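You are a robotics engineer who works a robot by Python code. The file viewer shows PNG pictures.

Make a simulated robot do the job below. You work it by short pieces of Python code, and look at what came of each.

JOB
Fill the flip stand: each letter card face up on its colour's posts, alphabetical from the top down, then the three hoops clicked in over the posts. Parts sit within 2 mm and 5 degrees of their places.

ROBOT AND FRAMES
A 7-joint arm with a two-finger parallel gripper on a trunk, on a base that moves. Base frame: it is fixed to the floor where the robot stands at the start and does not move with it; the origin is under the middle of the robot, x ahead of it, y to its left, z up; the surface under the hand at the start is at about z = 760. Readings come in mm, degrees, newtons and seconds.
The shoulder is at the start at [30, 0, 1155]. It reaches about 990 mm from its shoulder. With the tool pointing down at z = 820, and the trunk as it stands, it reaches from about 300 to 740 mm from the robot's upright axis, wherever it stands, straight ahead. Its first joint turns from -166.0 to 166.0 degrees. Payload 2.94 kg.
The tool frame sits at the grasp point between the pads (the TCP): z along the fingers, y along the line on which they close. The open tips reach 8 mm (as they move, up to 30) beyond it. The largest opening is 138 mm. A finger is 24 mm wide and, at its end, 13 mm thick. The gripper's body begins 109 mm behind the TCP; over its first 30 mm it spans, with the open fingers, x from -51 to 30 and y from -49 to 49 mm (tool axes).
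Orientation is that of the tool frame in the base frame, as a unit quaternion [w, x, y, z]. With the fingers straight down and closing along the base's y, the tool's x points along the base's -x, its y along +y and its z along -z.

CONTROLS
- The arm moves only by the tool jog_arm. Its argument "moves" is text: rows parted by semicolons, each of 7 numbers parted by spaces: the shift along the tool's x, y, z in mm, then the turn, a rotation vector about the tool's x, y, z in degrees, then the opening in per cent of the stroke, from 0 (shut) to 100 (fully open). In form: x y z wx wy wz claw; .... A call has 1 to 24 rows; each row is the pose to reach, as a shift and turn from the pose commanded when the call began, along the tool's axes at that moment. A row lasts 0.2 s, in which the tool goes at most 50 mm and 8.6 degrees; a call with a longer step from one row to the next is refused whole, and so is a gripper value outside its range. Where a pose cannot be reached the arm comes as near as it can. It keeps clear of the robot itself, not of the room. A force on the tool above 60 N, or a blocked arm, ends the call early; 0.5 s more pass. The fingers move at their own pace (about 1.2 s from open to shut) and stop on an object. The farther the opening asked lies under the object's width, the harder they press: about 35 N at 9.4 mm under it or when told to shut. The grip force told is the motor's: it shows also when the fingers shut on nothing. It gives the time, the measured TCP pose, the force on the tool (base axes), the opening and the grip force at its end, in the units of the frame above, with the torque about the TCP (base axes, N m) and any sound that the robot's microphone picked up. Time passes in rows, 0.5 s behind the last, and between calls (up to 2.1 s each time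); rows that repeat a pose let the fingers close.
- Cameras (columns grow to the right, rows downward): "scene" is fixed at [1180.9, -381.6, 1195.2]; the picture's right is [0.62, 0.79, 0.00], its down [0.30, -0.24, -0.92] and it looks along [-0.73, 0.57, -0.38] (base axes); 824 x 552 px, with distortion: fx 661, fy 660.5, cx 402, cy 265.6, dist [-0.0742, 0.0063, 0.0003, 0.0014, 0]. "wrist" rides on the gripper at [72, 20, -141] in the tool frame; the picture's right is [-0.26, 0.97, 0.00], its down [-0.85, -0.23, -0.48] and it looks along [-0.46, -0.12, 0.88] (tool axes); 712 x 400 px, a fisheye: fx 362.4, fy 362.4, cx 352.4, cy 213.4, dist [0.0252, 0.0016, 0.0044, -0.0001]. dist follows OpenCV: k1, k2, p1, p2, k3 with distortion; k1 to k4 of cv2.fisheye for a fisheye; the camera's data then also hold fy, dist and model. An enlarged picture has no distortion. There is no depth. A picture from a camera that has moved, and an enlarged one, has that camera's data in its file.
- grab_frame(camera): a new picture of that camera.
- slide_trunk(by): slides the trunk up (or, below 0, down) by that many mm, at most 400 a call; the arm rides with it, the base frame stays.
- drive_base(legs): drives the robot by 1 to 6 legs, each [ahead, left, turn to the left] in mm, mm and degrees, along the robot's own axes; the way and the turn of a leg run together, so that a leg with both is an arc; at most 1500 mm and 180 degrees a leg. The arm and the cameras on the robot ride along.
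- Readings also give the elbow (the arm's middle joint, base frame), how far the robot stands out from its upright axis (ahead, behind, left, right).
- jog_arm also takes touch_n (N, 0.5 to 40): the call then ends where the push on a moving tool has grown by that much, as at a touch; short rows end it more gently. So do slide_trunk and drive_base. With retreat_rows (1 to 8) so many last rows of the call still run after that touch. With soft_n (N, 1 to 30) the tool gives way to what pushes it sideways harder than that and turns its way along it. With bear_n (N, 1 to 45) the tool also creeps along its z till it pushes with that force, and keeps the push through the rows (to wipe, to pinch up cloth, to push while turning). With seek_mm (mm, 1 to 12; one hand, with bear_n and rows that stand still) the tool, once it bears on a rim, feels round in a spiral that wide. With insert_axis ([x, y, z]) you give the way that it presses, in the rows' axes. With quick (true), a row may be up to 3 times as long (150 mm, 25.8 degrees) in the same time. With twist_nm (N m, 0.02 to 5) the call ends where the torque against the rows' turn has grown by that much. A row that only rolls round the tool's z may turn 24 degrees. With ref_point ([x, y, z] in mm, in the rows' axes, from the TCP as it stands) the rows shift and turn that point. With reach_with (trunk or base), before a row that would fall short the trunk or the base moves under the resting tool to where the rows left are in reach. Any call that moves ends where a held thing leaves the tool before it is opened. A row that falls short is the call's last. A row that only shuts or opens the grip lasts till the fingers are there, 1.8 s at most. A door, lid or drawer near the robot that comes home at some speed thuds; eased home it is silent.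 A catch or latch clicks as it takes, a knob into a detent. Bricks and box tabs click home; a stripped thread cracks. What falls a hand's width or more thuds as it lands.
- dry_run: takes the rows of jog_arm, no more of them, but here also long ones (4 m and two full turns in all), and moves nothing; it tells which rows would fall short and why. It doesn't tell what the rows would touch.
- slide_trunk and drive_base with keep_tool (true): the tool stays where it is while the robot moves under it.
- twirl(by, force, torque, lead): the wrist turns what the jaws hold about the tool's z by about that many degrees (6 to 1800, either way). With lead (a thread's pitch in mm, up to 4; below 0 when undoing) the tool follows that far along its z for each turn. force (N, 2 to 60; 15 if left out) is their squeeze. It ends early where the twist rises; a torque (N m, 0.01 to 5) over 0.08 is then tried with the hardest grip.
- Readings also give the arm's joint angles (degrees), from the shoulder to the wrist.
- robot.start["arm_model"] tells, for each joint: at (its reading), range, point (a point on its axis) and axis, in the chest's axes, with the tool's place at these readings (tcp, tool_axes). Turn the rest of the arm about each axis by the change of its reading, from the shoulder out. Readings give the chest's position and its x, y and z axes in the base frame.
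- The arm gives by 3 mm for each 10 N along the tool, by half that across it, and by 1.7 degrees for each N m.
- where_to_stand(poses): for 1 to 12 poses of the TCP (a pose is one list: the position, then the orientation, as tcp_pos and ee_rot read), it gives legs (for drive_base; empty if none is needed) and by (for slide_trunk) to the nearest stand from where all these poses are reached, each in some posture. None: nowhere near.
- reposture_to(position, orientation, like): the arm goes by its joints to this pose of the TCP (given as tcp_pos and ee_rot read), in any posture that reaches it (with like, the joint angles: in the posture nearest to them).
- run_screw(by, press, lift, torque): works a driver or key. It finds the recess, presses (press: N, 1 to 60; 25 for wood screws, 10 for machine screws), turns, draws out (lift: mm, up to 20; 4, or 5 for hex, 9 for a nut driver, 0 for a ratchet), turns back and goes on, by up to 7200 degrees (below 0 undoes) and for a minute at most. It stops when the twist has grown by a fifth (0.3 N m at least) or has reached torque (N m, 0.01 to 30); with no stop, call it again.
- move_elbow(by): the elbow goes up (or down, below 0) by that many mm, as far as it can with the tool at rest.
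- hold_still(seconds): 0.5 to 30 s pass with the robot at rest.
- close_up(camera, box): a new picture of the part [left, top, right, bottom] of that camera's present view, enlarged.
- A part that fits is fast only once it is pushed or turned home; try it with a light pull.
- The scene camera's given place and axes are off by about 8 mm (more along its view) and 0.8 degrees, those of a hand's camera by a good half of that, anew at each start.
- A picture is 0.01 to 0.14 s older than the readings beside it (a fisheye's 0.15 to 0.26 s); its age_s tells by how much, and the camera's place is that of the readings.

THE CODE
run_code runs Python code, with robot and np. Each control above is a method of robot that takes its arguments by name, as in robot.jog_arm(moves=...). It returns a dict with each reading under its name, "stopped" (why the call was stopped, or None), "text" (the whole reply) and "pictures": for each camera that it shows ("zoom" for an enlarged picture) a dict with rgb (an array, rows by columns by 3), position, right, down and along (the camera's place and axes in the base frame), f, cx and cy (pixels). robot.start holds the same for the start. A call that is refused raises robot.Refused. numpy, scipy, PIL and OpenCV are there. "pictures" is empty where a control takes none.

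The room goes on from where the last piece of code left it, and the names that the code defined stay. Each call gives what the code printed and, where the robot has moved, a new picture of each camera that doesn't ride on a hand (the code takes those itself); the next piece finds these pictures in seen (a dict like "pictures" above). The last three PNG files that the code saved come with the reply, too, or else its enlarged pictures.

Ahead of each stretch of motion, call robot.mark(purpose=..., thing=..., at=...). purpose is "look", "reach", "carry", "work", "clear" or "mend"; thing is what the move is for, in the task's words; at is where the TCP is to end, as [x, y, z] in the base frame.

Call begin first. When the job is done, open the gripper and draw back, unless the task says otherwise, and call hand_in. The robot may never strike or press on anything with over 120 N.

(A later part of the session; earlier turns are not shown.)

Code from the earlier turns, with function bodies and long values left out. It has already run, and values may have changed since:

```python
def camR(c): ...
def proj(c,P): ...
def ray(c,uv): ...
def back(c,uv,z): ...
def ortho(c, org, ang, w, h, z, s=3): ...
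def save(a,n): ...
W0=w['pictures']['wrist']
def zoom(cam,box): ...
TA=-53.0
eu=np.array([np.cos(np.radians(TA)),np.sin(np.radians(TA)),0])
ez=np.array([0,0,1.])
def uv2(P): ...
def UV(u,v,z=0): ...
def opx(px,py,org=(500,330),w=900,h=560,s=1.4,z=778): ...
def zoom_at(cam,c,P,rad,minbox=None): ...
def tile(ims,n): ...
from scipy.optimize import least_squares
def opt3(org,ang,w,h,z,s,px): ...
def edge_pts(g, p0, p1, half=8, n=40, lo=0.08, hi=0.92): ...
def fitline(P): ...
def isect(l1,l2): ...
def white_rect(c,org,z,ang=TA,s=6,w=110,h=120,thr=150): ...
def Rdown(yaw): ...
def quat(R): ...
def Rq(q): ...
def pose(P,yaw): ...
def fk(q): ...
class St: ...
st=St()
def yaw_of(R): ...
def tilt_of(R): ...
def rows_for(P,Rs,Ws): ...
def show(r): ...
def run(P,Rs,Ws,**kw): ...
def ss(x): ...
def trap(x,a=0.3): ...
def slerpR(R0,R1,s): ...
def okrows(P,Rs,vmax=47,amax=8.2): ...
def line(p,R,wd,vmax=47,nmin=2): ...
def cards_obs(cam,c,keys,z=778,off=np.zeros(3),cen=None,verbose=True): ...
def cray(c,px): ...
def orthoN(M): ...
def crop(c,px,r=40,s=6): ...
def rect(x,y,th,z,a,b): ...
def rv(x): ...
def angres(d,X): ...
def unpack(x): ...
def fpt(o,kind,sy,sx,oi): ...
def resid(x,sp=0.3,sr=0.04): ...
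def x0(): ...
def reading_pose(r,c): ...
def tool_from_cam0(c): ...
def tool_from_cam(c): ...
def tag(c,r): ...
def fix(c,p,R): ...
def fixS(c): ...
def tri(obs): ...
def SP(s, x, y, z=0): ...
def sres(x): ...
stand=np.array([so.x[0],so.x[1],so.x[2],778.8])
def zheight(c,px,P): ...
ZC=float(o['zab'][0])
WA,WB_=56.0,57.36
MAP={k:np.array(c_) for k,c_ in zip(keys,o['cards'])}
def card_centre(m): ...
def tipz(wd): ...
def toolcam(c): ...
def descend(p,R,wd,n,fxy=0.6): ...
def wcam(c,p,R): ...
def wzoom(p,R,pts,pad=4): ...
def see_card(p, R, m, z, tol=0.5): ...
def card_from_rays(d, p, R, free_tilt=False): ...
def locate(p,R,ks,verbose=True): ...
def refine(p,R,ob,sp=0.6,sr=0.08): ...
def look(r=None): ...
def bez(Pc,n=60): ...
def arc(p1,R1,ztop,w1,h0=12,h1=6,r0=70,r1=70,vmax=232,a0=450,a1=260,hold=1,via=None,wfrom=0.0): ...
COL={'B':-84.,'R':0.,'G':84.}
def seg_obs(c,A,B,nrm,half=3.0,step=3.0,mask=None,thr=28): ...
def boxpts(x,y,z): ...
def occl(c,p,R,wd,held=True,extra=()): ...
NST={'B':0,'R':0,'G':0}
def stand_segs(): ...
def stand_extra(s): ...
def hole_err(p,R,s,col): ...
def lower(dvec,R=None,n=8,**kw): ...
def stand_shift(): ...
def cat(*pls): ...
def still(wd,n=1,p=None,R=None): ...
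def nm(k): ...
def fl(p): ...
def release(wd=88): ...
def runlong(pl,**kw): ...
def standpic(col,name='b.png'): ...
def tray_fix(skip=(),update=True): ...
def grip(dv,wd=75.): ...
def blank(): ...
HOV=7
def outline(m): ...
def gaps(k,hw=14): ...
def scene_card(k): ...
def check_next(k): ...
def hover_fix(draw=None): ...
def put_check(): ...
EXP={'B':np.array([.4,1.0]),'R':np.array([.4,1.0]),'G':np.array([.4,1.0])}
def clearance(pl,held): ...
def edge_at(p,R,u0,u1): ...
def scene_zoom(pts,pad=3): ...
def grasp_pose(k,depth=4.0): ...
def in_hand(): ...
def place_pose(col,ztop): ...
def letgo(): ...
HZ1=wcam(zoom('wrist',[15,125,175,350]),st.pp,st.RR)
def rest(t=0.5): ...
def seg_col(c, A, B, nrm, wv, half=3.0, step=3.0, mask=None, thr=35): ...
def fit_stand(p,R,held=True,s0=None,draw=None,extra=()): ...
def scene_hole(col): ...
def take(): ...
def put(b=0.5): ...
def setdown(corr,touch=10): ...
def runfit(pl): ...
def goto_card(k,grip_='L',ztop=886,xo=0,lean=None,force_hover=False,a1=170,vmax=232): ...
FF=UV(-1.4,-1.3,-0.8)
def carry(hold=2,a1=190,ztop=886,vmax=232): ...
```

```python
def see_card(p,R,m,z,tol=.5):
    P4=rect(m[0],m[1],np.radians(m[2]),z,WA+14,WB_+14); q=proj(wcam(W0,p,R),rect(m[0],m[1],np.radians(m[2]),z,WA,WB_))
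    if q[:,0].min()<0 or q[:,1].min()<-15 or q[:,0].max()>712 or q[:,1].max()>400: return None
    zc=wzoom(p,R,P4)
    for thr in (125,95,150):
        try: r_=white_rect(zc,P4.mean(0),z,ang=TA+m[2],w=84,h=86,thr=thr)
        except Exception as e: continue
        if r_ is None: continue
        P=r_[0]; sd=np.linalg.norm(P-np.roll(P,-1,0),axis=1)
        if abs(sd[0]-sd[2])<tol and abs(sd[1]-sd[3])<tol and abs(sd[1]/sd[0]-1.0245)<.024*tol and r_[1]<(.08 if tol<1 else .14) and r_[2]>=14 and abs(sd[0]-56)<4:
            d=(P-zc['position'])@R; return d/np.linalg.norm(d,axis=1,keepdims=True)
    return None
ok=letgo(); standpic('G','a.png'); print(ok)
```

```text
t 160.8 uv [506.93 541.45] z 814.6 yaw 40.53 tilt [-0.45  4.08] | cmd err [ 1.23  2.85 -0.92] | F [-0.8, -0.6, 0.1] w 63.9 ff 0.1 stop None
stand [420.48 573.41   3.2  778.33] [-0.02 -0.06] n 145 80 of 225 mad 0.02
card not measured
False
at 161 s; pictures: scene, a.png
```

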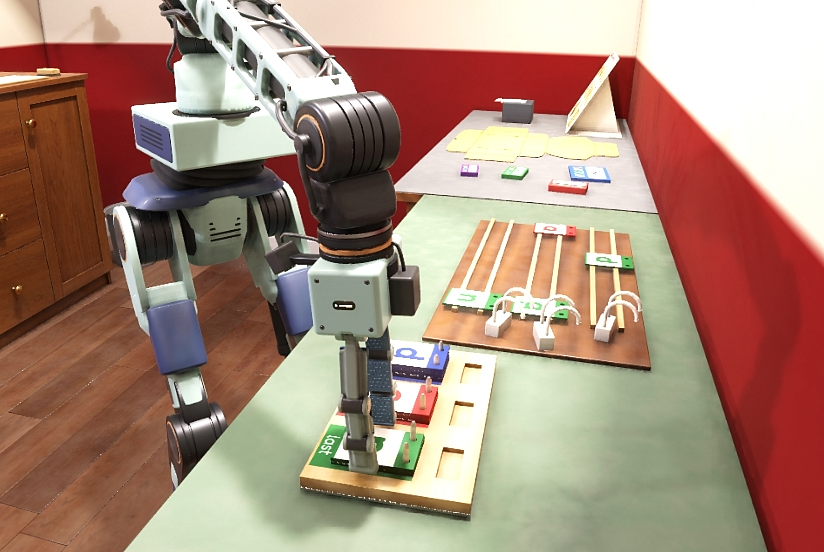

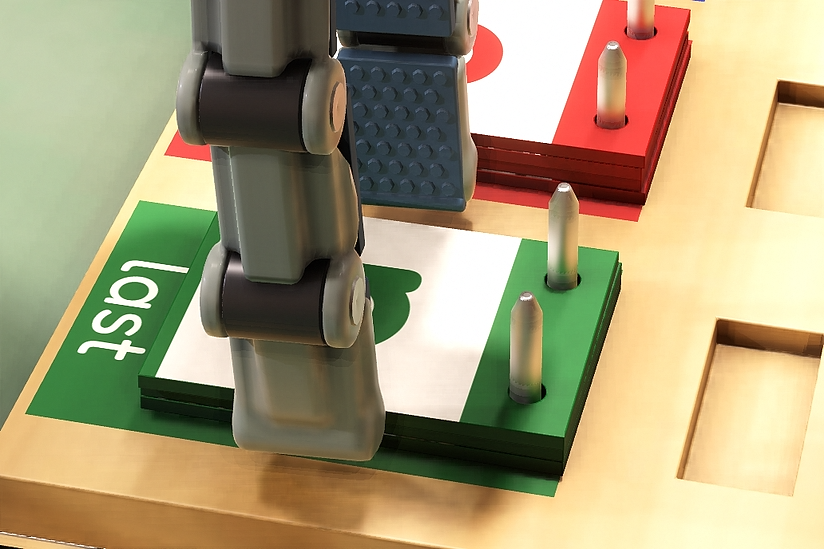

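```python
FF=UV(-1.4,-1.2,-0.8)
goto_card('Ra',a1=190,vmax=244); standpic('G','a.png'); take(); E=carry(); scene_hole('R'); standpic('R')
```

```text
Ra scene-map [ 0.59  0.28 -0.11] gaps [99 99]
rows 23 r1 150 clear 23 direct True open 88
t 165.6 uv [-239.91  672.13] z 801.0 yaw -51.70 tilt [0.05 0.15] | cmd err [2.06 1.17 1.72] | F [-0.2, 0.0, 0.9] w 87.9 ff 0.1 stop None
seen ['Ra'] corr [ 0.69 -0.05] [ 0.91 -0.01  0.01  0.02] true-cmd [2.45 1.32] 2.06 yaw err 0.10
grasp point in tool [ 1.05 -0.1   1.26]
t 166.8 uv [-241.23  671.87] z 801.7 yaw -51.70 tilt [0.05 0.15] | cmd err [1.58 1.   2.42] | F [-0.2, 0.4, 0.4] w 80.1 ff 14.5 stop None
seen ['Ra'] corr [0. 0.] [0. 0. 0. 0.] true-cmd [1.85 1.  ] 2.16 yaw err 0.08
   Ra moved [-0.99 -0.21  0.02] z 0.56
in hand [ 0.65  0.02 22.22] ang 0.10 tilt [ 0.27 -0.1 ] fit 0.05 tips under 1.8
rows 23 r0 150 clear 23
t 171.6 uv [422.04 544.44] z 839.8 yaw -49.90 tilt [0.1  0.05] | cmd err [-0.24  3.17 -1.17] | F [-0.5, -1.0, -0.5] w 80.1 ff 14.0 stop None
in hand [ 0.64  0.02 22.22] ang 0.10 tilt [ 0.14 -0.16] fit 0.12 tips under 1.8
stand [420.34 573.32   3.21 777.92] [-0.06 -0.01] n 139 73 of 212 mad 0.02
holes-posts [-0.13  1.69] dz 7.20 above stack 25.20 yaw -0.09 true-cmd [0.32 3.44] 0.21
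scene hole-post [-0.05  0.95]
at 172 s; pictures: scene, a.png, b.png
```

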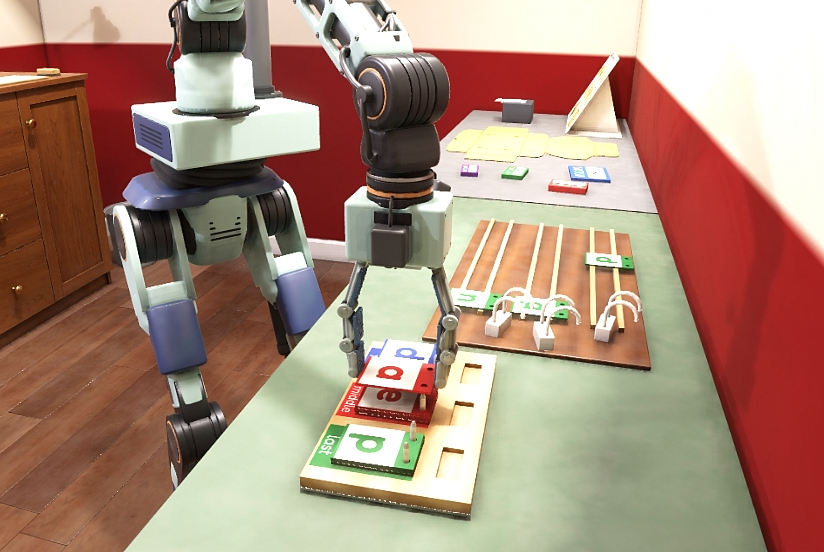

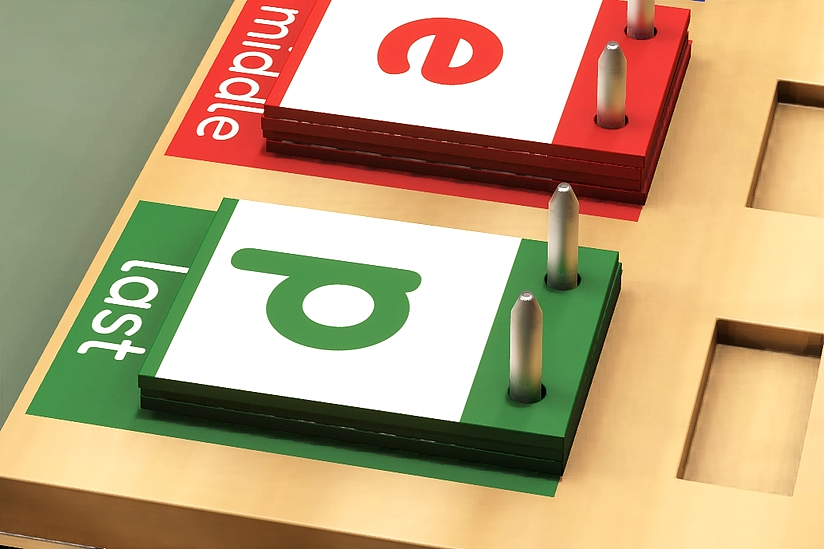

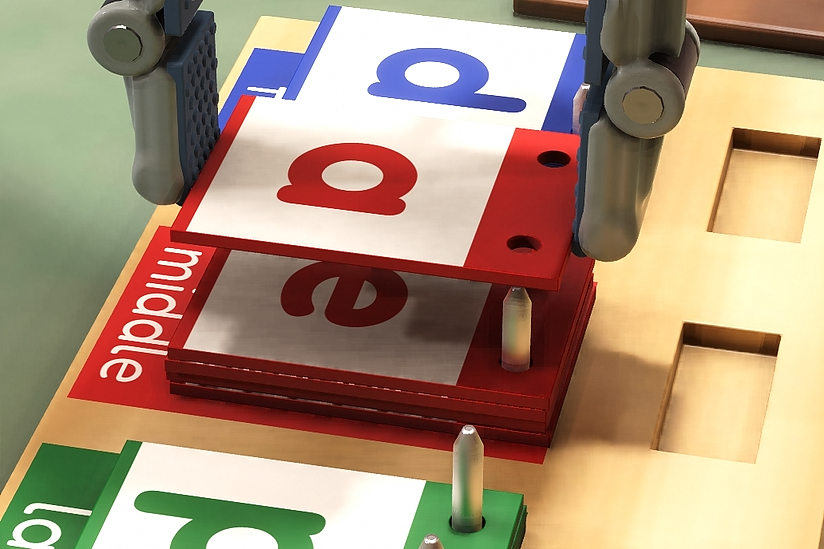

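```python
put(); standpic('R','a.png')
FF=UV(-1.3,-1.5,-0.8)
goto_card('Gn'); save(st.img['rgb'],'b.png')
```

```text
down 23.3 gap 1.8 corr [ 0.01 -0.94]
t 173.3 uv [423.55 542.3 ] z 816.8 yaw -49.90 tilt [0.1  0.05] | cmd err [ 1.27  1.97 -0.9 ] | F [0.0, -0.3, -0.2] w 80.1 ff 14.5 stop None
in hand [ 0.64  0.02 22.24] ang 0.10 tilt [ 0.19 -0.09] fit 0.08 tips under 1.8
stand [420.88 573.61   3.17 777.35] [-0.03 -0.04] n 200 72 of 272 mad 0.02
holes-posts [ 0.61 -0.6 ] dz -15.37 above stack 2.63 yaw -0.07 true-cmd [1.04 2.05] 0.89
above now 1.7
t 173.8 uv [423.65 542.1 ] z 816.7 yaw -49.90 tilt [0.1  0.05] | cmd err [ 1.37  1.77 -1.  ] | F [0.4, 0.6, -0.7] w 88.5 ff 0.1 stop None
stand [420.77 573.64   3.15 777.87] [-0.01 -0.01] n 207 73 of 280 mad 0.03
Ra vs place [ 0.48 -0.43] ang 0.19 top 14.26 (want 15) tilt [-0.02 -0.02]
Gn scene-map [-0.02  0.08 -0.06] gaps [99.   17.89]
rows 16 r1 30 clear 19 direct False open 85.0
t 177.1 uv [123.33 575.08] z 809.8 yaw -53.85 tilt [0. 0.] | cmd err [ 0.58  2.21 -0.48] | F [-0.4, 0.4, 0.0] w 85.0 ff 0.0 stop None
seen ['Gn', 'Gg'] corr [-1.16 -0.24] [ 0.85 -0.    0.01 -0.07] true-cmd [-0.07  1.77] 0.73 yaw err 0.29
grasp point in tool [-1.39 -0.23 10.93]
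at 177 s; pictures: scene, a.png, b.png
```

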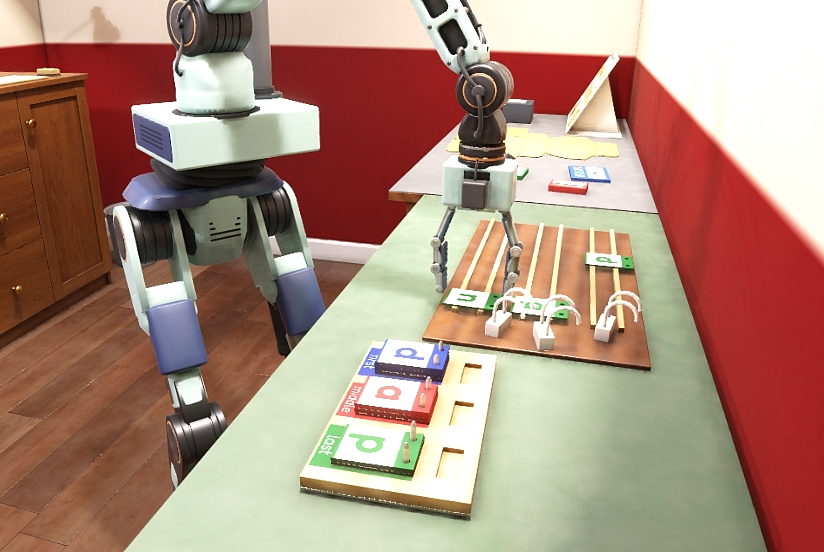

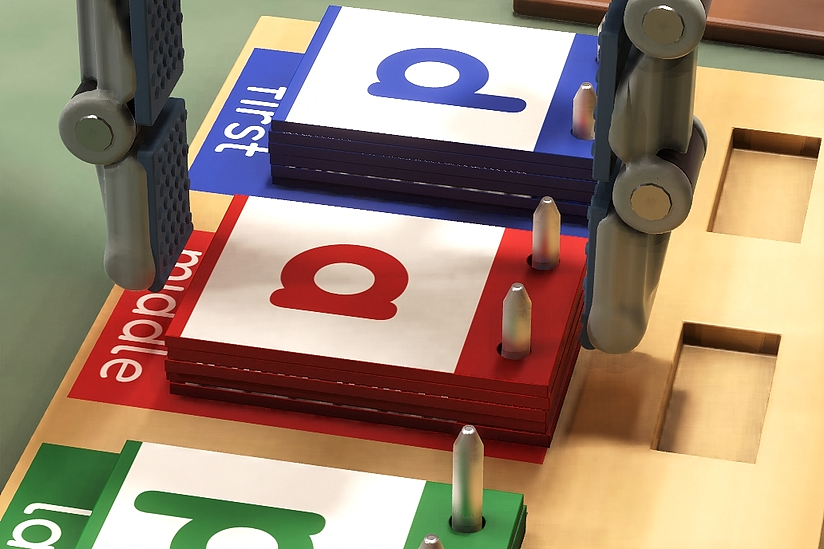

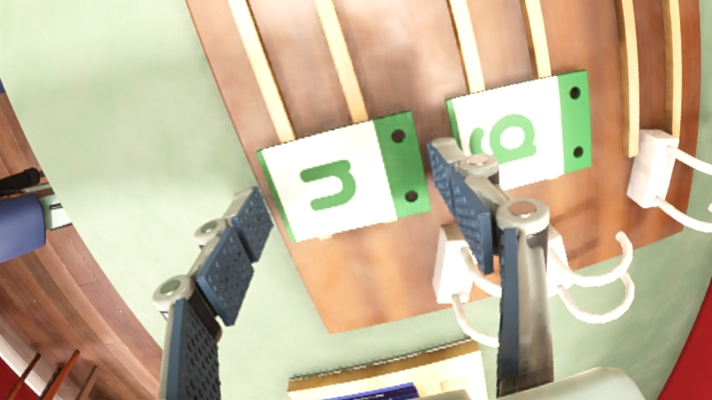

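```python
take(); E=carry(); scene_hole('G'); standpic('G')
```

```text
t 178.3 uv [125.45 576.24] z 799.5 yaw -53.85 tilt [-0.05 -0.15] | cmd err [ 1.33  3.63 -0.02] | F [-1.1, 0.3, 0.1] w 85.0 ff 0.0 stop None
t 179.3 uv [125.65 575.84] z 799.5 yaw -54.26 tilt [-0.05 -0.15] | cmd err [ 1.53  3.23 -0.02] | F [-0.4, -0.4, 0.6] w 79.9 ff 13.8 stop None
seen ['Gn', 'Gg'] corr [-0.44 -0.55] [ 0.39  0.02 -0.01 -0.02] true-cmd [1.01 2.15] 0.65 yaw err -0.02
   Gn moved [-0.05  0.41  0.18] z 0.03
in hand [ 1.13  0.05 21.54] ang 0.31 tilt [ 0.03 -0.04] fit 0.06 tips under 2.5
Traceback (most recent call last):
  File "code62", line 2, in <module>
    take(); E=carry(); scene_hole('G'); standpic('G')
              ~~~~~^^
  File "code57", line 8, in carry
    else: raise Exception('clearance')
          ^^^^^^^^^^^^^^^^^^^^^^^^^^^^
Exception: clearance
at 179 s; pictures: scene, 781_zoom.png, 782_zoom.png, 784_zoom.png
```

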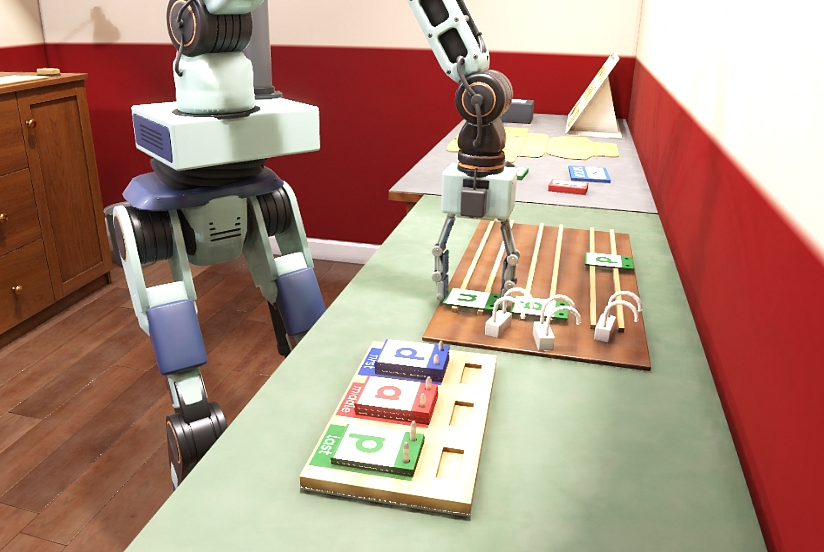

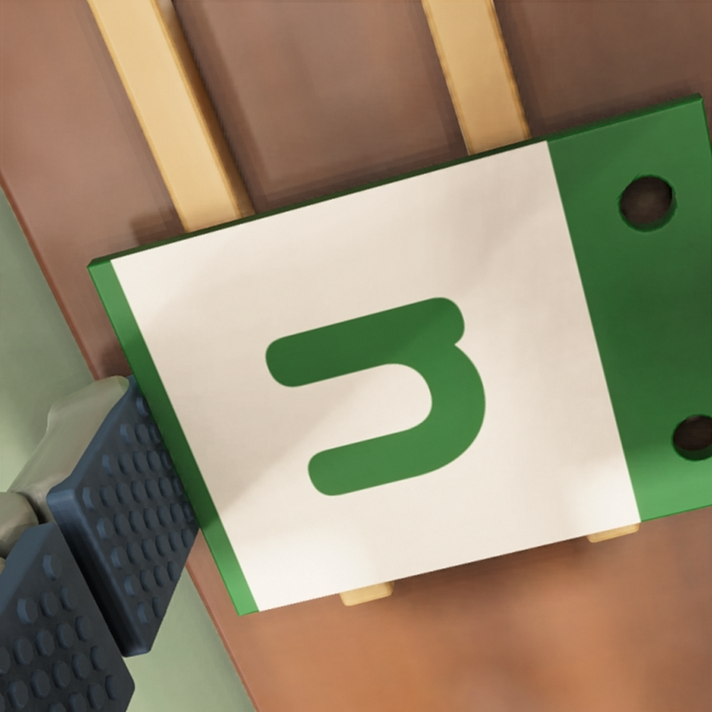

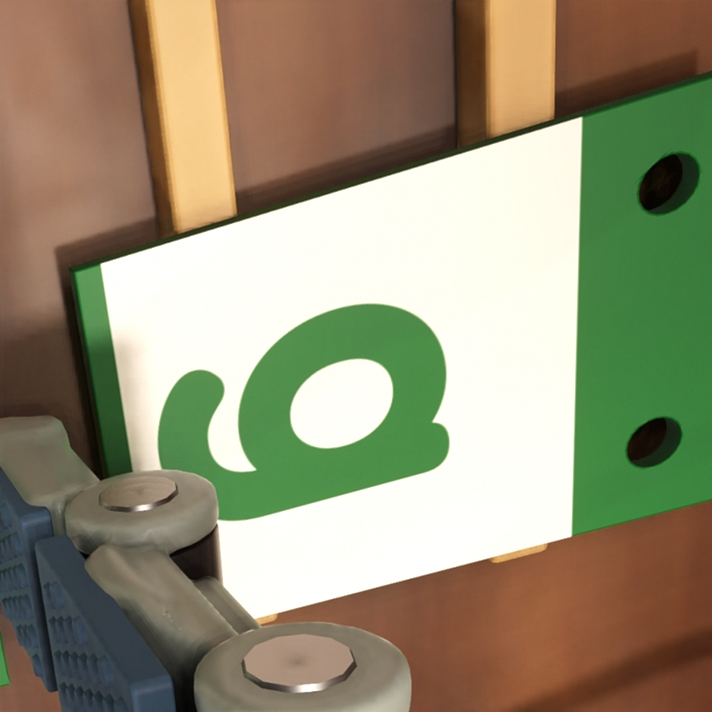

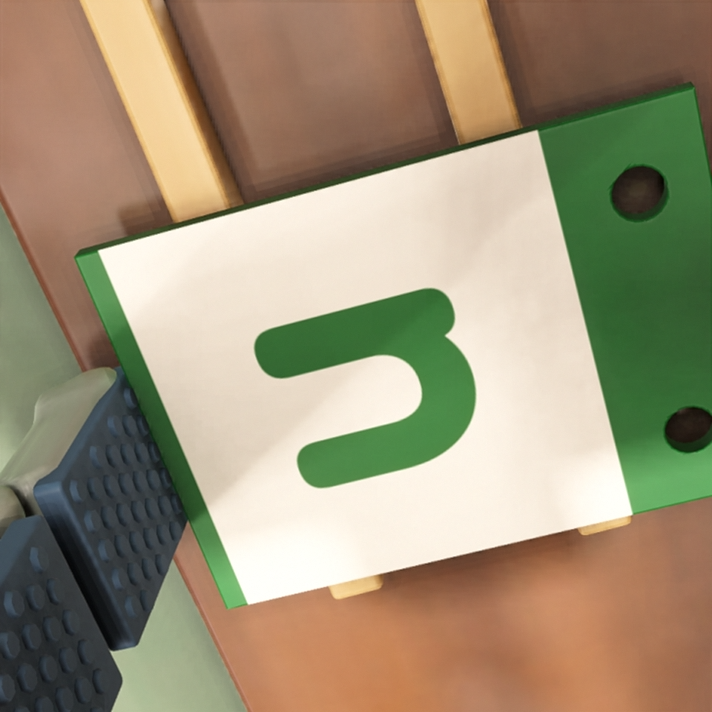

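```python
def carry(hold=2,a1=190,vmax=232):
    col=st.k[0]; PH,RH=place_pose(col,stand[3]+30+3+HOV); PH=PH-UV(*EXP[col])*.9
    fin=PH-ez*(30+HOV-3*NST[col]-3)
    for ztop,h0,r0 in [(886,10,x) for x in (150,120,90,70,50)]+[(895,40,40),(900,55,35),(905,65,30),(912,75,30)]:
        pl=arc(PH,RH,ztop,st.w,h0=h0,h1=5,r0=r0,r1=60 if col=='B' else 140,a1=a1,hold=hold,vmax=vmax)
        if clearance(pl,True)>=15: break
    else: raise Exception('clearance')
    print('rows',len(pl[0]),ztop,h0,r0,'clear %.0f'%clearance(pl,True))
    robot.mark(purpose='carry',thing=nm(st.k),at=fl(fin))
    runfit(pl); return hover_fix()
E=carry(); scene_hole('G'); standpic('G')
```

```text
rows 18 905 65 30 clear 17
t 183.0 uv [507.45 548.95] z 838.2 yaw -49.95 tilt [-0.05 -0.16] | cmd err [ 0.73  3.4  -2.05] | F [-0.3, 0.4, -0.3] w 79.9 ff 14.0 stop None
in hand [ 1.13  0.05 21.6 ] ang 0.29 tilt [-0.08  0.04] fit 0.12 tips under 2.5
stand [420.06 573.91   3.21 777.42] [-0.07  0.  ] n 135 47 of 182 mad 0.02
holes-posts [0.84 0.56] dz 6.36 above stack 27.36 yaw 0.16 true-cmd [1.41 2.71] -0.42
scene hole-post [-0.3  0.3]
at 183 s; pictures: scene, b.png
```

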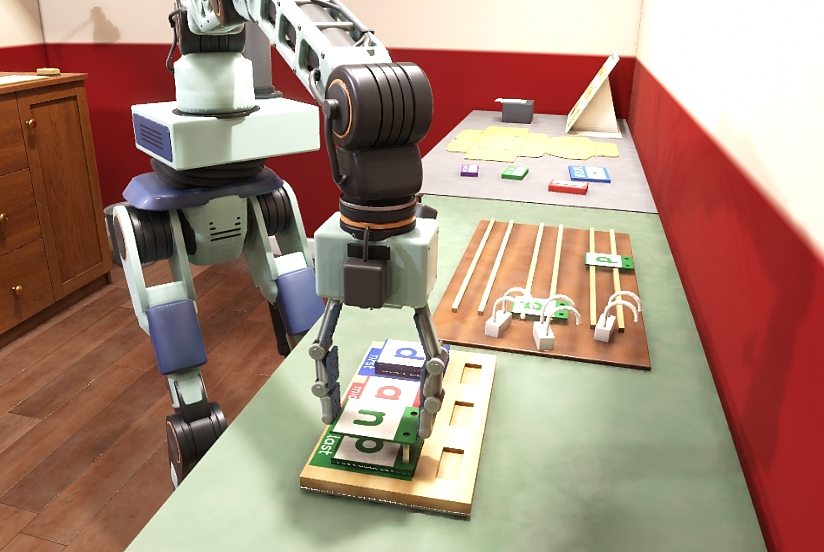

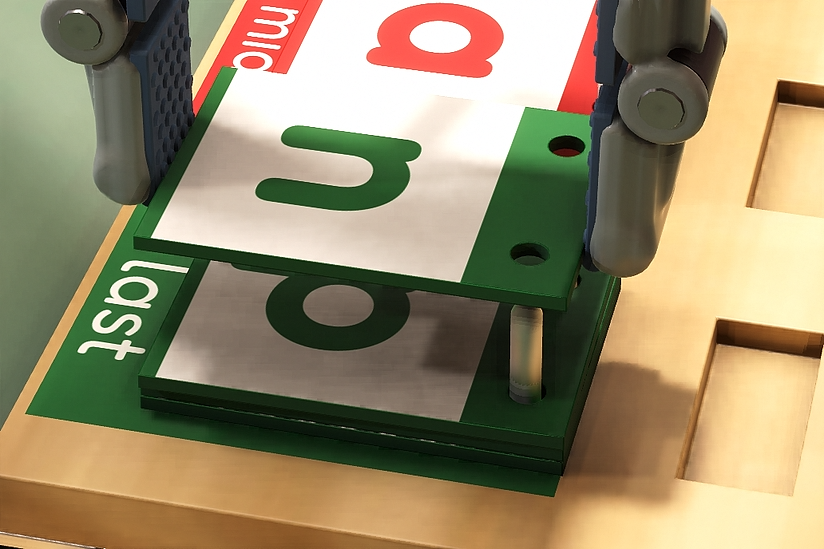

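```python
put(); standpic('G','a.png')
HS1=fixS(zoom('scene',[478,280,600,360])); HS3=fixS(zoom('scene',[560,280,660,350]))
save(HS1['rgb'],'b.png'); save(HS3['rgb'],'c.png')
```

```text
down 25.0 gap 2.5 corr [-0.37 -0.34]
t 184.6 uv [507.12 547.19] z 813.5 yaw -49.95 tilt [-0.05 -0.16] | cmd err [ 0.77  1.98 -1.72] | F [-0.6, -1.2, -0.8] w 79.9 ff 13.8 stop None
in hand [ 1.13  0.05 21.61] ang 0.29 tilt [-0.06 -0.02] fit 0.1 tips under 2.5
stand [420.62 573.58   3.2  775.82] [-0.08  0.04] n 137 43 of 180 mad 0.03
holes-posts [-0.22 -0.47] dz -16.85 above stack 4.15 yaw 0.13 true-cmd [0.67 2.01] 1.42
above now 1.7
t 185.2 uv [506.92 547.09] z 813.5 yaw -49.95 tilt [-0.05 -0.16] | cmd err [ 0.57  1.88 -1.72] | F [0.9, 0.1, 0.0] w 88.0 ff 0.1 stop None
stand [420.47 573.29   3.2  777.35] [-0.07 -0.  ] n 138 42 of 180 mad 0.03
Gn vs place [-0.12 -0.38] ang -0.09 top 11.48 (want 12) tilt [-0.1  -0.01]
at 185 s; pictures: scene, a.png, b.png, c.png
```

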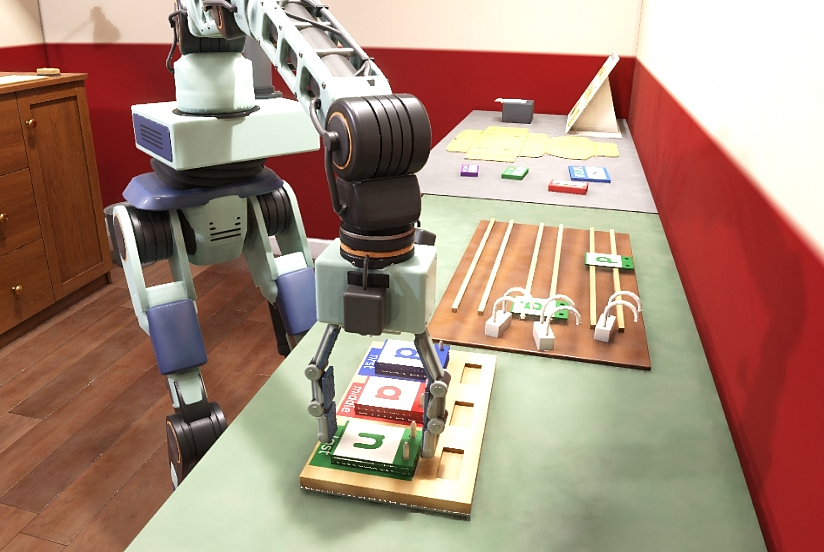

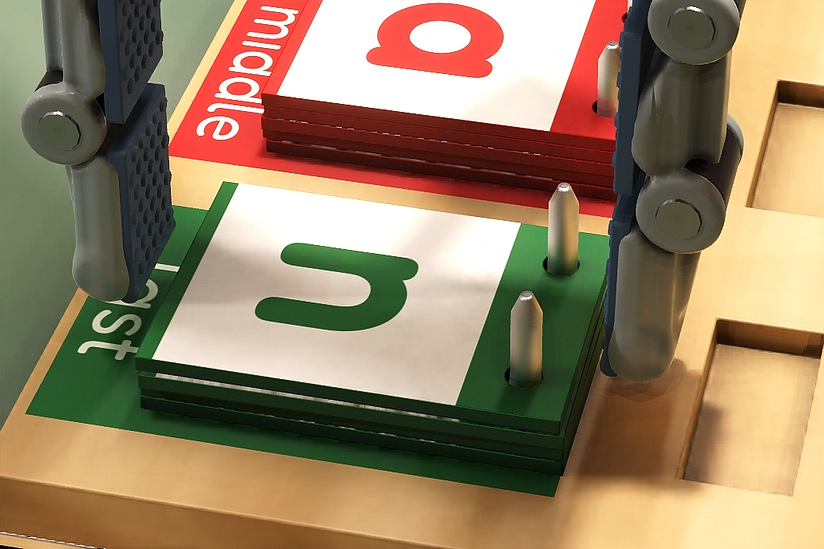

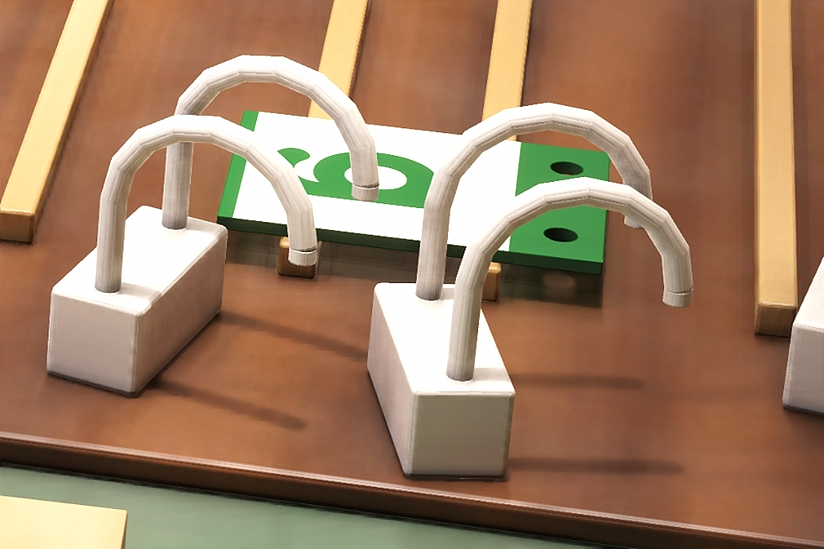

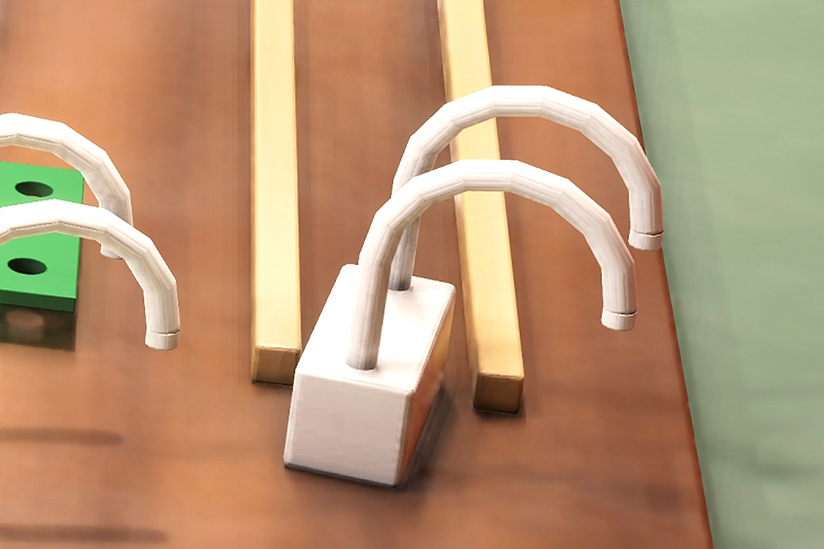

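```python
def HP(h,x,y,z):
    c_,s_=np.cos(np.radians(h[2])),np.sin(np.radians(h[2])); return UV(h[0]+c_*x-s_*y,h[1]+s_*x+c_*y,z)
HO=[(0,HS1,dict(tNR=(50,291),tFR=(136,316),tFL=(228,226),tNL=(140,206),bNR=(47,374),bFR=(133,397),lR=(108,287),lL=(174,224),eR=(303,262),eL=(366,197))),
(1,HS1,dict(tNR=(411,392),tFR=(515,391),tNL=(375,283),bNR=(404,475),bFR=(506,477),lR=(460,376),lL=(428,295),eR=(677,302))),
(2,HS3,dict(tNR=(295,373),tFR=(414,390),tFL=(456,284),tNL=(343,263),bNR=(284,466),bFR=(400,488),lR=(361,364),lL=(399,286),eR=(618,326),eL=(645,245))),
(0,HZ1,dict(tNR=(275,104),tFR=(311,190),tFL=(519,200),tNL=(494,114),lR=(322,152),lL=(478,161),bNL=(548,92),bFL=(567,168))),
(1,HZ1,dict(tNL=(531,330),tFL=(583,386),tNR=(400,396),lL=(539,371),lR=(442,417)))]
def hpt(h,g,n):
    a,b,z0,z1,ze,ye=g
    if n[0] in 'tb': return HP(h,a*(1 if n[2]=='R' else -1),b*(1 if n[1]=='F' else -1),z1 if n[0]=='t' else z0)
    return HP(h,17*(1 if n[1]=='R' else -1),0 if n[0]=='l' else ye,z1 if n[0]=='l' else ze)
def hres(x):
    return np.concatenate([proj(c,hpt(x[3*i:3*i+3],x[9:],n))-px for i,c,D in HO for n,px in D.items()])
so=least_squares(hres,[200,622,-18,208,685,18,163,765,-10,23,10,766.6,786.6,804,40]); print(so.x,np.abs(so.fun).max(),so.fun.std())
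HOOP=[so.x[3*i:3*i+3].copy() for i in range(3)]; HG=so.x[9:].copy()
print('arc top',zheight(HS3,(498,161),HP(HOOP[2],17,20,830)))
def hoop_box(h):
    q=uv2(np.array([HP(h,x,y,0) for x,y in((-23,-10),(23,-10),(23,10),(-23,10),(-20,43),(20,43))])); return np.array([q.min(0),q.max(0)])
HOOPS=[hoop_box(h) for h in HOOP]; print(HOOPS)
```

```text
[193.47 622.14 -15.41 210.89 684.16  14.06 164.28 764.32 -10.14  22.9    9.67 768.32 787.06 804.05  40.11] 4.742288179058335 1.6907536503948308
arc top 829.6056787766984
[array([[168.64, 606.39],
       [224.18, 668.91]]), array([[181.05, 668.87],
       [235.63, 730.73]]), array([[139.88, 750.43],
       [191.54, 810.17]])]
at 185 s; pictures: none, as the robot has not moved
```

```python
m=MAP['Gg']; hs=np.array([HP(m,x,39,ZC) for x in(-17,17)]); chk=proj(HS1,hs)-[(567,169),(561,234)]; print(chk); assert np.abs(chk).max()<5
_cn=check_next
def check_next(k): return True if k=='Gg' else _cn(k)
_cl=clearance
def clearance(pl,held): return _cl(pl,held)+(2 if st.k=='Gg' else 0)
FF=UV(-0.9,-1.8,-0.8)
goto_card('Gg'); standpic('G','a.png'); take(); E=carry(); scene_hole('G'); standpic('G')
```

```text
[[-1.28 -1.09]
 [-1.37  0.56]]
rows 17 r1 30 clear 16 direct True open 88
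t 188.8 uv [122.53 671.72] z 798.1 yaw -52.05 tilt [ 0.05 -0.1 ] | cmd err [-0.09  0.87 -1.18] | F [0.2, -0.2, 0.5] w 88.0 ff 0.0 stop None
seen ['Gg'] corr [ 0.14 -0.24] [ 1.43 -0.    0.   -0.04] true-cmd [0.23 1.09] 0.09 yaw err 0.24
grasp point in tool [-0.68  0.7  -0.71]
t 190.0 uv [123.93 672.92] z 798.2 yaw -52.05 tilt [ 0.05 -0.1 ] | cmd err [ 0.78  1.5  -1.08] | F [-0.1, -0.9, 0.8] w 79.9 ff 13.4 stop None
seen ['Gg'] corr [0. 0.] [0. 0. 0. 0.] true-cmd [0.83 1.43] -1.0 yaw err 0.30
   Gg moved [0.55 0.22 0.19] z -0.59
in hand [-0.13  0.01 20.47] ang -0.05 tilt [-0.24 -0.06] fit 0.06 tips under 3.6
Traceback (most recent call last):
  File "code66", line 8, in <module>
    goto_card('Gg'); standpic('G','a.png'); take(); E=carry(); scene_hole('G'); standpic('G')
                                                      ~~~~~^^
  File "code63", line 8, in carry
    else: raise Exception('clearance')
          ^^^^^^^^^^^^^^^^^^^^^^^^^^^^
Exception: clearance
at 190 s; pictures: scene, a.png
```

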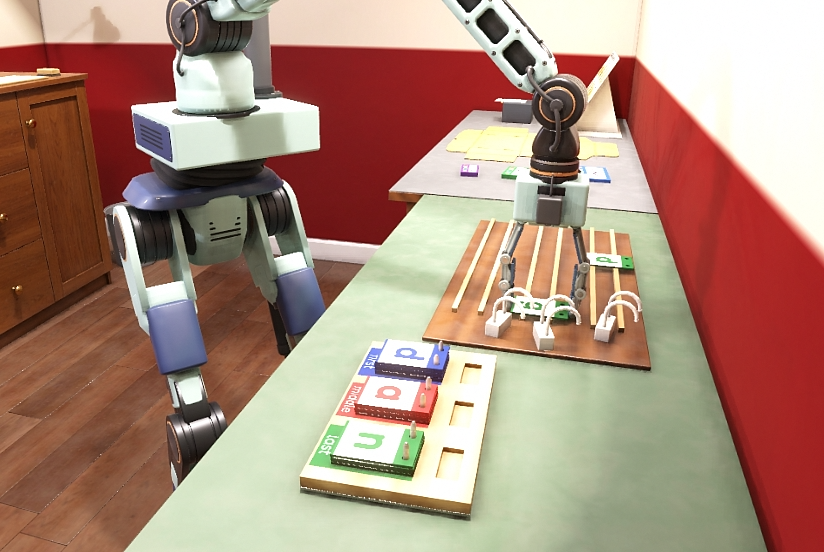

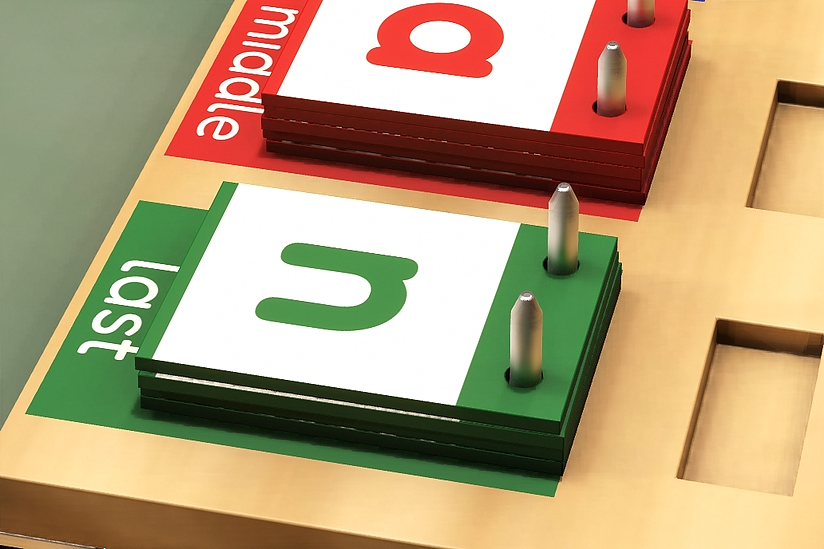

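```python
def hoop_pts(h,z0=768.3):
    P=[HP(h,x,y,z0+z) for x in np.linspace(-23,23,9) for y in(-10,0,10) for z in(0,10,19)]
    for x in(-20,-14,14,20):
        P+=[HP(h,x,y,z0+z) for y in(-3,3) for z in(22,28,34,39)]+[HP(h,x,20-23*np.cos(a),z0+39+23*np.sin(a)) for a in np.linspace(0,np.pi,13)]+[HP(h,x,y,z0+36) for y in(37,43)]
    return np.array(P)
OBST={i:hoop_pts(h) for i,h in enumerate(HOOP)}
def clearance(pl,held,boxes=None,skip=()):
    P=np.vstack([st.p,pl[0],pl[0][-1:],pl[0][-1:]]); Rs=[st.R]+list(pl[1])+[pl[1][-1]]*2; Ws=np.r_[st.w,pl[2],pl[2][-1],pl[2][-1]]
    t=np.arange(len(P))*.2; tt=np.arange(0,t[-1],.025)
    Q=np.stack([np.interp(tt,t,P[:,i]) for i in range(3)],1); F=Q.copy()
    for i in range(1,len(Q)): F[i]=F[i-1]+(Q[i]-F[i-1])*.025/.15
    X=np.vstack([v for k,v in OBST.items() if k not in skip]); best=99
    for C in (Q,F):
        for q,ti in zip(C,tt):
            j=int(round(ti/.2)); L=(X-q)@Rs[j]; h=max(Ws[j],st.r['width'] if held else 0)/2
            B=[((-13,h,-8),(13,h+14,30)),((-13,-h-14,-8),(13,-h,30)),((-15,h,-110),(15,h+23,-3)),((-15,-h-23,-110),(15,-h,-3))]
            if held and boxes is None: B.append(((-29,-41,18),(29,41,28)) if st.grip=='L' else ((-46,-29,20),(38,29,30)))
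            for lo,hi in B+list(boxes or []):
                d=np.maximum(np.maximum(np.array(lo)-L,L-np.array(hi)),0); best=min(best,np.sqrt((d**2).sum(1)).min())
    return best
check_next=_cn
E=carry(); scene_hole('G'); standpic('G')
```

```text
rows 18 895 40 40 clear 18
t 193.7 uv [508.23 549.49] z 839.0 yaw -50.05 tilt [0.09 0.31] | cmd err [ 2.85  3.87 -0.38] | F [-0.3, -0.8, -0.1] w 79.9 ff 13.3 stop None
in hand [-0.12  0.01 20.51] ang -0.06 tilt [ 0.08 -0.09] fit 0.11 tips under 3.6
stand [421.62 574.01   3.17 778.54] [-0.06  0.02] n 136 49 of 185 mad 0.03
holes-posts [1.35 1.2 ] dz 6.08 above stack 24.08 yaw -0.27 true-cmd [1.72 3.08] -0.99
scene hole-post [0.75 0.85]
at 194 s; pictures: scene, b.png
```

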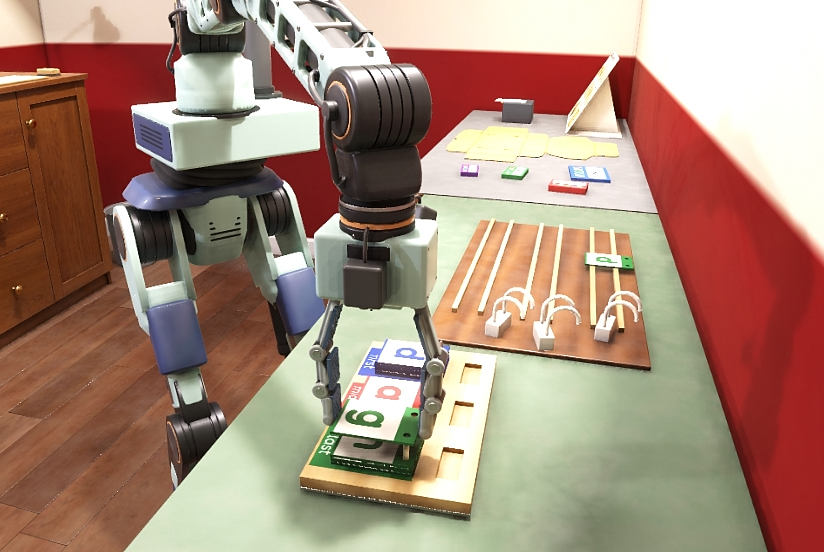

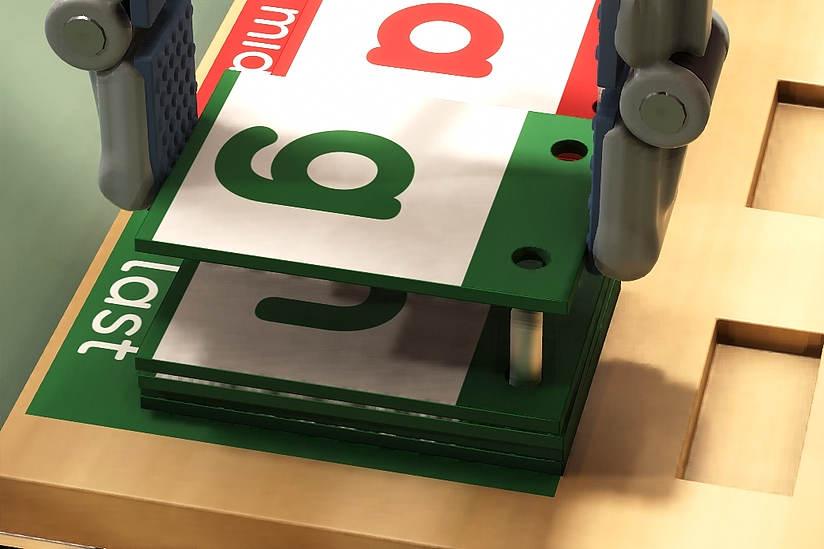

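```python
put(); standpic('G','a.png')
FF=UV(-1.2,-1.4,-0.7)
goto_card('Gd'); take(); E=carry(); scene_hole('G'); standpic('G')
```

```text
down 20.9 gap 3.6 corr [-0.76 -0.75]
t 195.4 uv [505.34 547.15] z 817.4 yaw -50.05 tilt [0.09 0.31] | cmd err [ 0.73  2.28 -1.06] | F [0.2, 0.2, -0.4] w 79.9 ff 14.0 stop None
in hand [-0.13  0.01 20.51] ang -0.07 tilt [ 0.02 -0.13] fit 0.1 tips under 3.6
stand [420.82 573.22   3.16 777.76] [-0.05  0.06] n 138 42 of 180 mad 0.03
holes-posts [-0.56 -0.58] dz -14.53 above stack 3.47 yaw -0.29 true-cmd [0.54 2.06] -0.67
above now 2.9
t 196.0 uv [505.36 547.01] z 817.7 yaw -49.54 tilt [0.05 0.16] | cmd err [ 0.75  2.14 -0.76] | F [-1.0, -1.0, 0.4] w 88.1 ff 0.1 stop None
stand [421.41 573.81   3.14 778.28] [-0.06 -0.05] n 139 42 of 181 mad 0.03
Gg vs place [-0.6  -0.42] ang -0.13 top 14.72 (want 15) tilt [-0.04 -0.01]
Gd scene-map [ 0.29  0.13 -0.05] gaps [99 99]
rows 22 r1 150 clear 26 direct True open 88
t 200.7 uv [-97.91 771.84] z 799.1 yaw -52.21 tilt [-0.36  0.2 ] | cmd err [ 2.27  1.21 -0.28] | F [0.4, 0.1, -0.2] w 88.1 ff 0.1 stop None
seen ['Gd'] corr [-0.81  0.15] [ 1.43 -0.   -0.   -0.06] true-cmd [0.87 1.31] 1.26 yaw err 0.14
grasp point in tool [-0.33  0.09  0.56]
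t 201.6 uv [-98.53 772.69] z 799.1 yaw -52.21 tilt [-0.36  0.2 ] | cmd err [ 1.39  1.97 -0.28] | F [-0.5, -0.5, 0.1] w 80.2 ff 14.0 stop None
seen ['Gd'] corr [0. 0.] [0. 0. 0. 0.] true-cmd [1.7  1.57] -0.11 yaw err 0.18
   Gd moved [0.95 0.27 0.19] z -0.67
in hand [-0.3   0.07 21.23] ang 0.05 tilt [-0.31  0.04] fit 0.09 tips under 2.9
rows 22 886 10 150 clear 26
t 206.1 uv [506.61 549.33] z 839.6 yaw -50.05 tilt [0.05 0.15] | cmd err [ 1.39  3.73 -0.66] | F [0.5, -0.5, -0.6] w 80.2 ff 14.1 stop None
in hand [-0.31  0.02 21.38] ang 0.03 tilt [-0.37 -0.38] fit 0.14 tips under 2.8
stand [420.14 574.04   3.21 778.27] [-0.06  0.04] n 136 47 of 183 mad 0.02
holes-posts [1.8  1.36] dz 6.53 above stack 21.53 yaw -0.34 true-cmd [2.11 3.31] -0.31
scene hole-post [0.75 0.9 ]
at 206 s; pictures: scene, a.png, b.png
```

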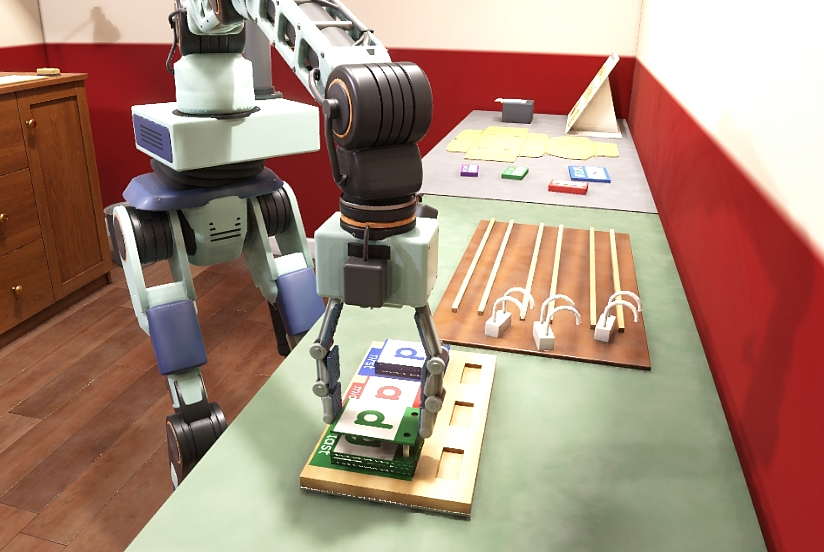

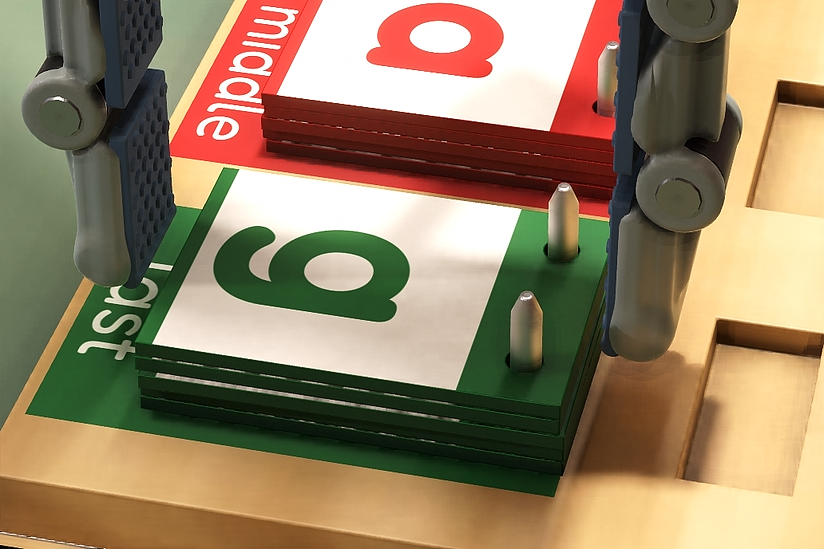

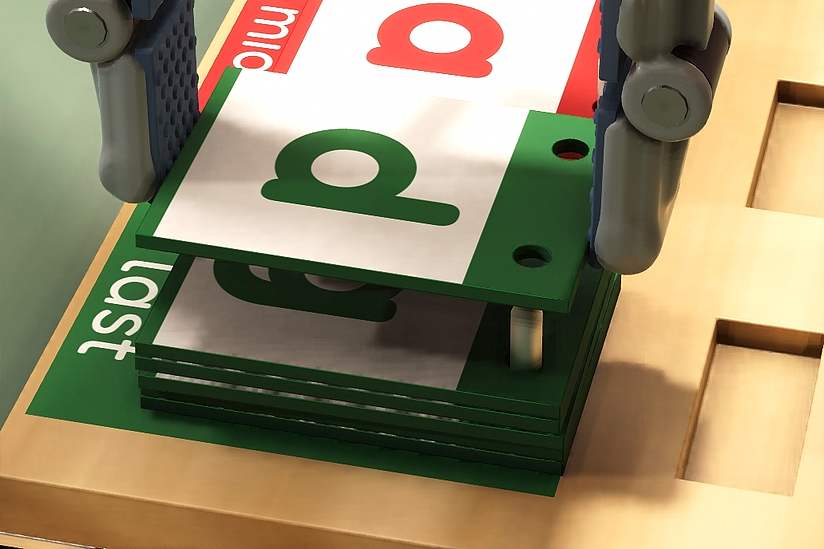

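```python
put(0.8); standpic('G','a.png')
def hoop_grasp(i,far=False):
    h=HOOP[i]; G=HP(h,0,0,768.3+9.5+tipz(46)+1.7); return G,Rdown(TA+h[2]+90+(-180 if far else 0))
def pocket(col,z): return SP(stand,COL[col],40,0)*[1,1,0]+ez*z
G,RG=hoop_grasp(0); print(uv2(G),G[2],yaw_of(RG))
Pk=pocket('B',815); G2,RG2=hoop_grasp(1,True)
rows=rows_for([st.p+70*ez,G+75*ez,G,G+70*ez,(G+Pk)/2+70*ez,Pk+60*ez,Pk,Pk+70*ez,G2+75*ez,G2,G2+70*ez,(G2+pocket('R',815))/2+70*ez,pocket('R',870),pocket('R',812)],
 [st.R,RG,RG,RG,Rdown(-60),Rdown(-139.9),Rdown(-139.9),Rdown(-139.9),RG2,RG2,RG2,Rdown(-45),Rdown(40.1),Rdown(40.1)],[56]*14)
print(robot.dry_run(moves=rows)['text'])
chk=fixS(zoom('scene',[478,280,600,360])); print(np.abs(chk['rgb'][280:400,30:240].astype(float)-HS1['rgb'][280:400,30:240]).mean()); save(chk['rgb'],'b.png')
```

```text
down 18.9 gap 2.8 corr [-0.55 -0.41]
t 207.7 uv [505.28 547.57] z 820.7 yaw -49.69 tilt [0.05 0.16] | cmd err [ 0.62  2.39 -0.66] | F [-0.2, -0.1, 0.5] w 80.2 ff 14.6 stop None
in hand [-0.32  0.02 21.4 ] ang 0.03 tilt [-0.38 -0.36] fit 0.09 tips under 2.7
stand [420.75 573.42   3.15 777.11] [-0.07  0.05] n 137 44 of 181 mad 0.03
holes-posts [-0.58  0.38] dz -10.80 above stack 4.20 yaw 0.14 true-cmd [0.5  2.77] 1.30
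above now 3.0
t 208.3 uv [505.06 547.61] z 820.6 yaw -49.69 tilt [0.05 0.16] | cmd err [ 0.4   2.43 -0.76] | F [-0.2, -0.2, 0.2] w 88.6 ff 0.1 stop None
stand [420.92 573.47   3.18 778.07] [-0.06 -0.01] n 138 44 of 182 mad 0.03
Gd vs place [-0.48  0.45] ang -0.18 top 17.69 (want 18) tilt [-0.05 -0.02]
[193.47 622.14] 808.1406402980783 21.588429893037898
every row is in reach
20.70777777777778
at 208 s; pictures: scene, a.png, b.png
```

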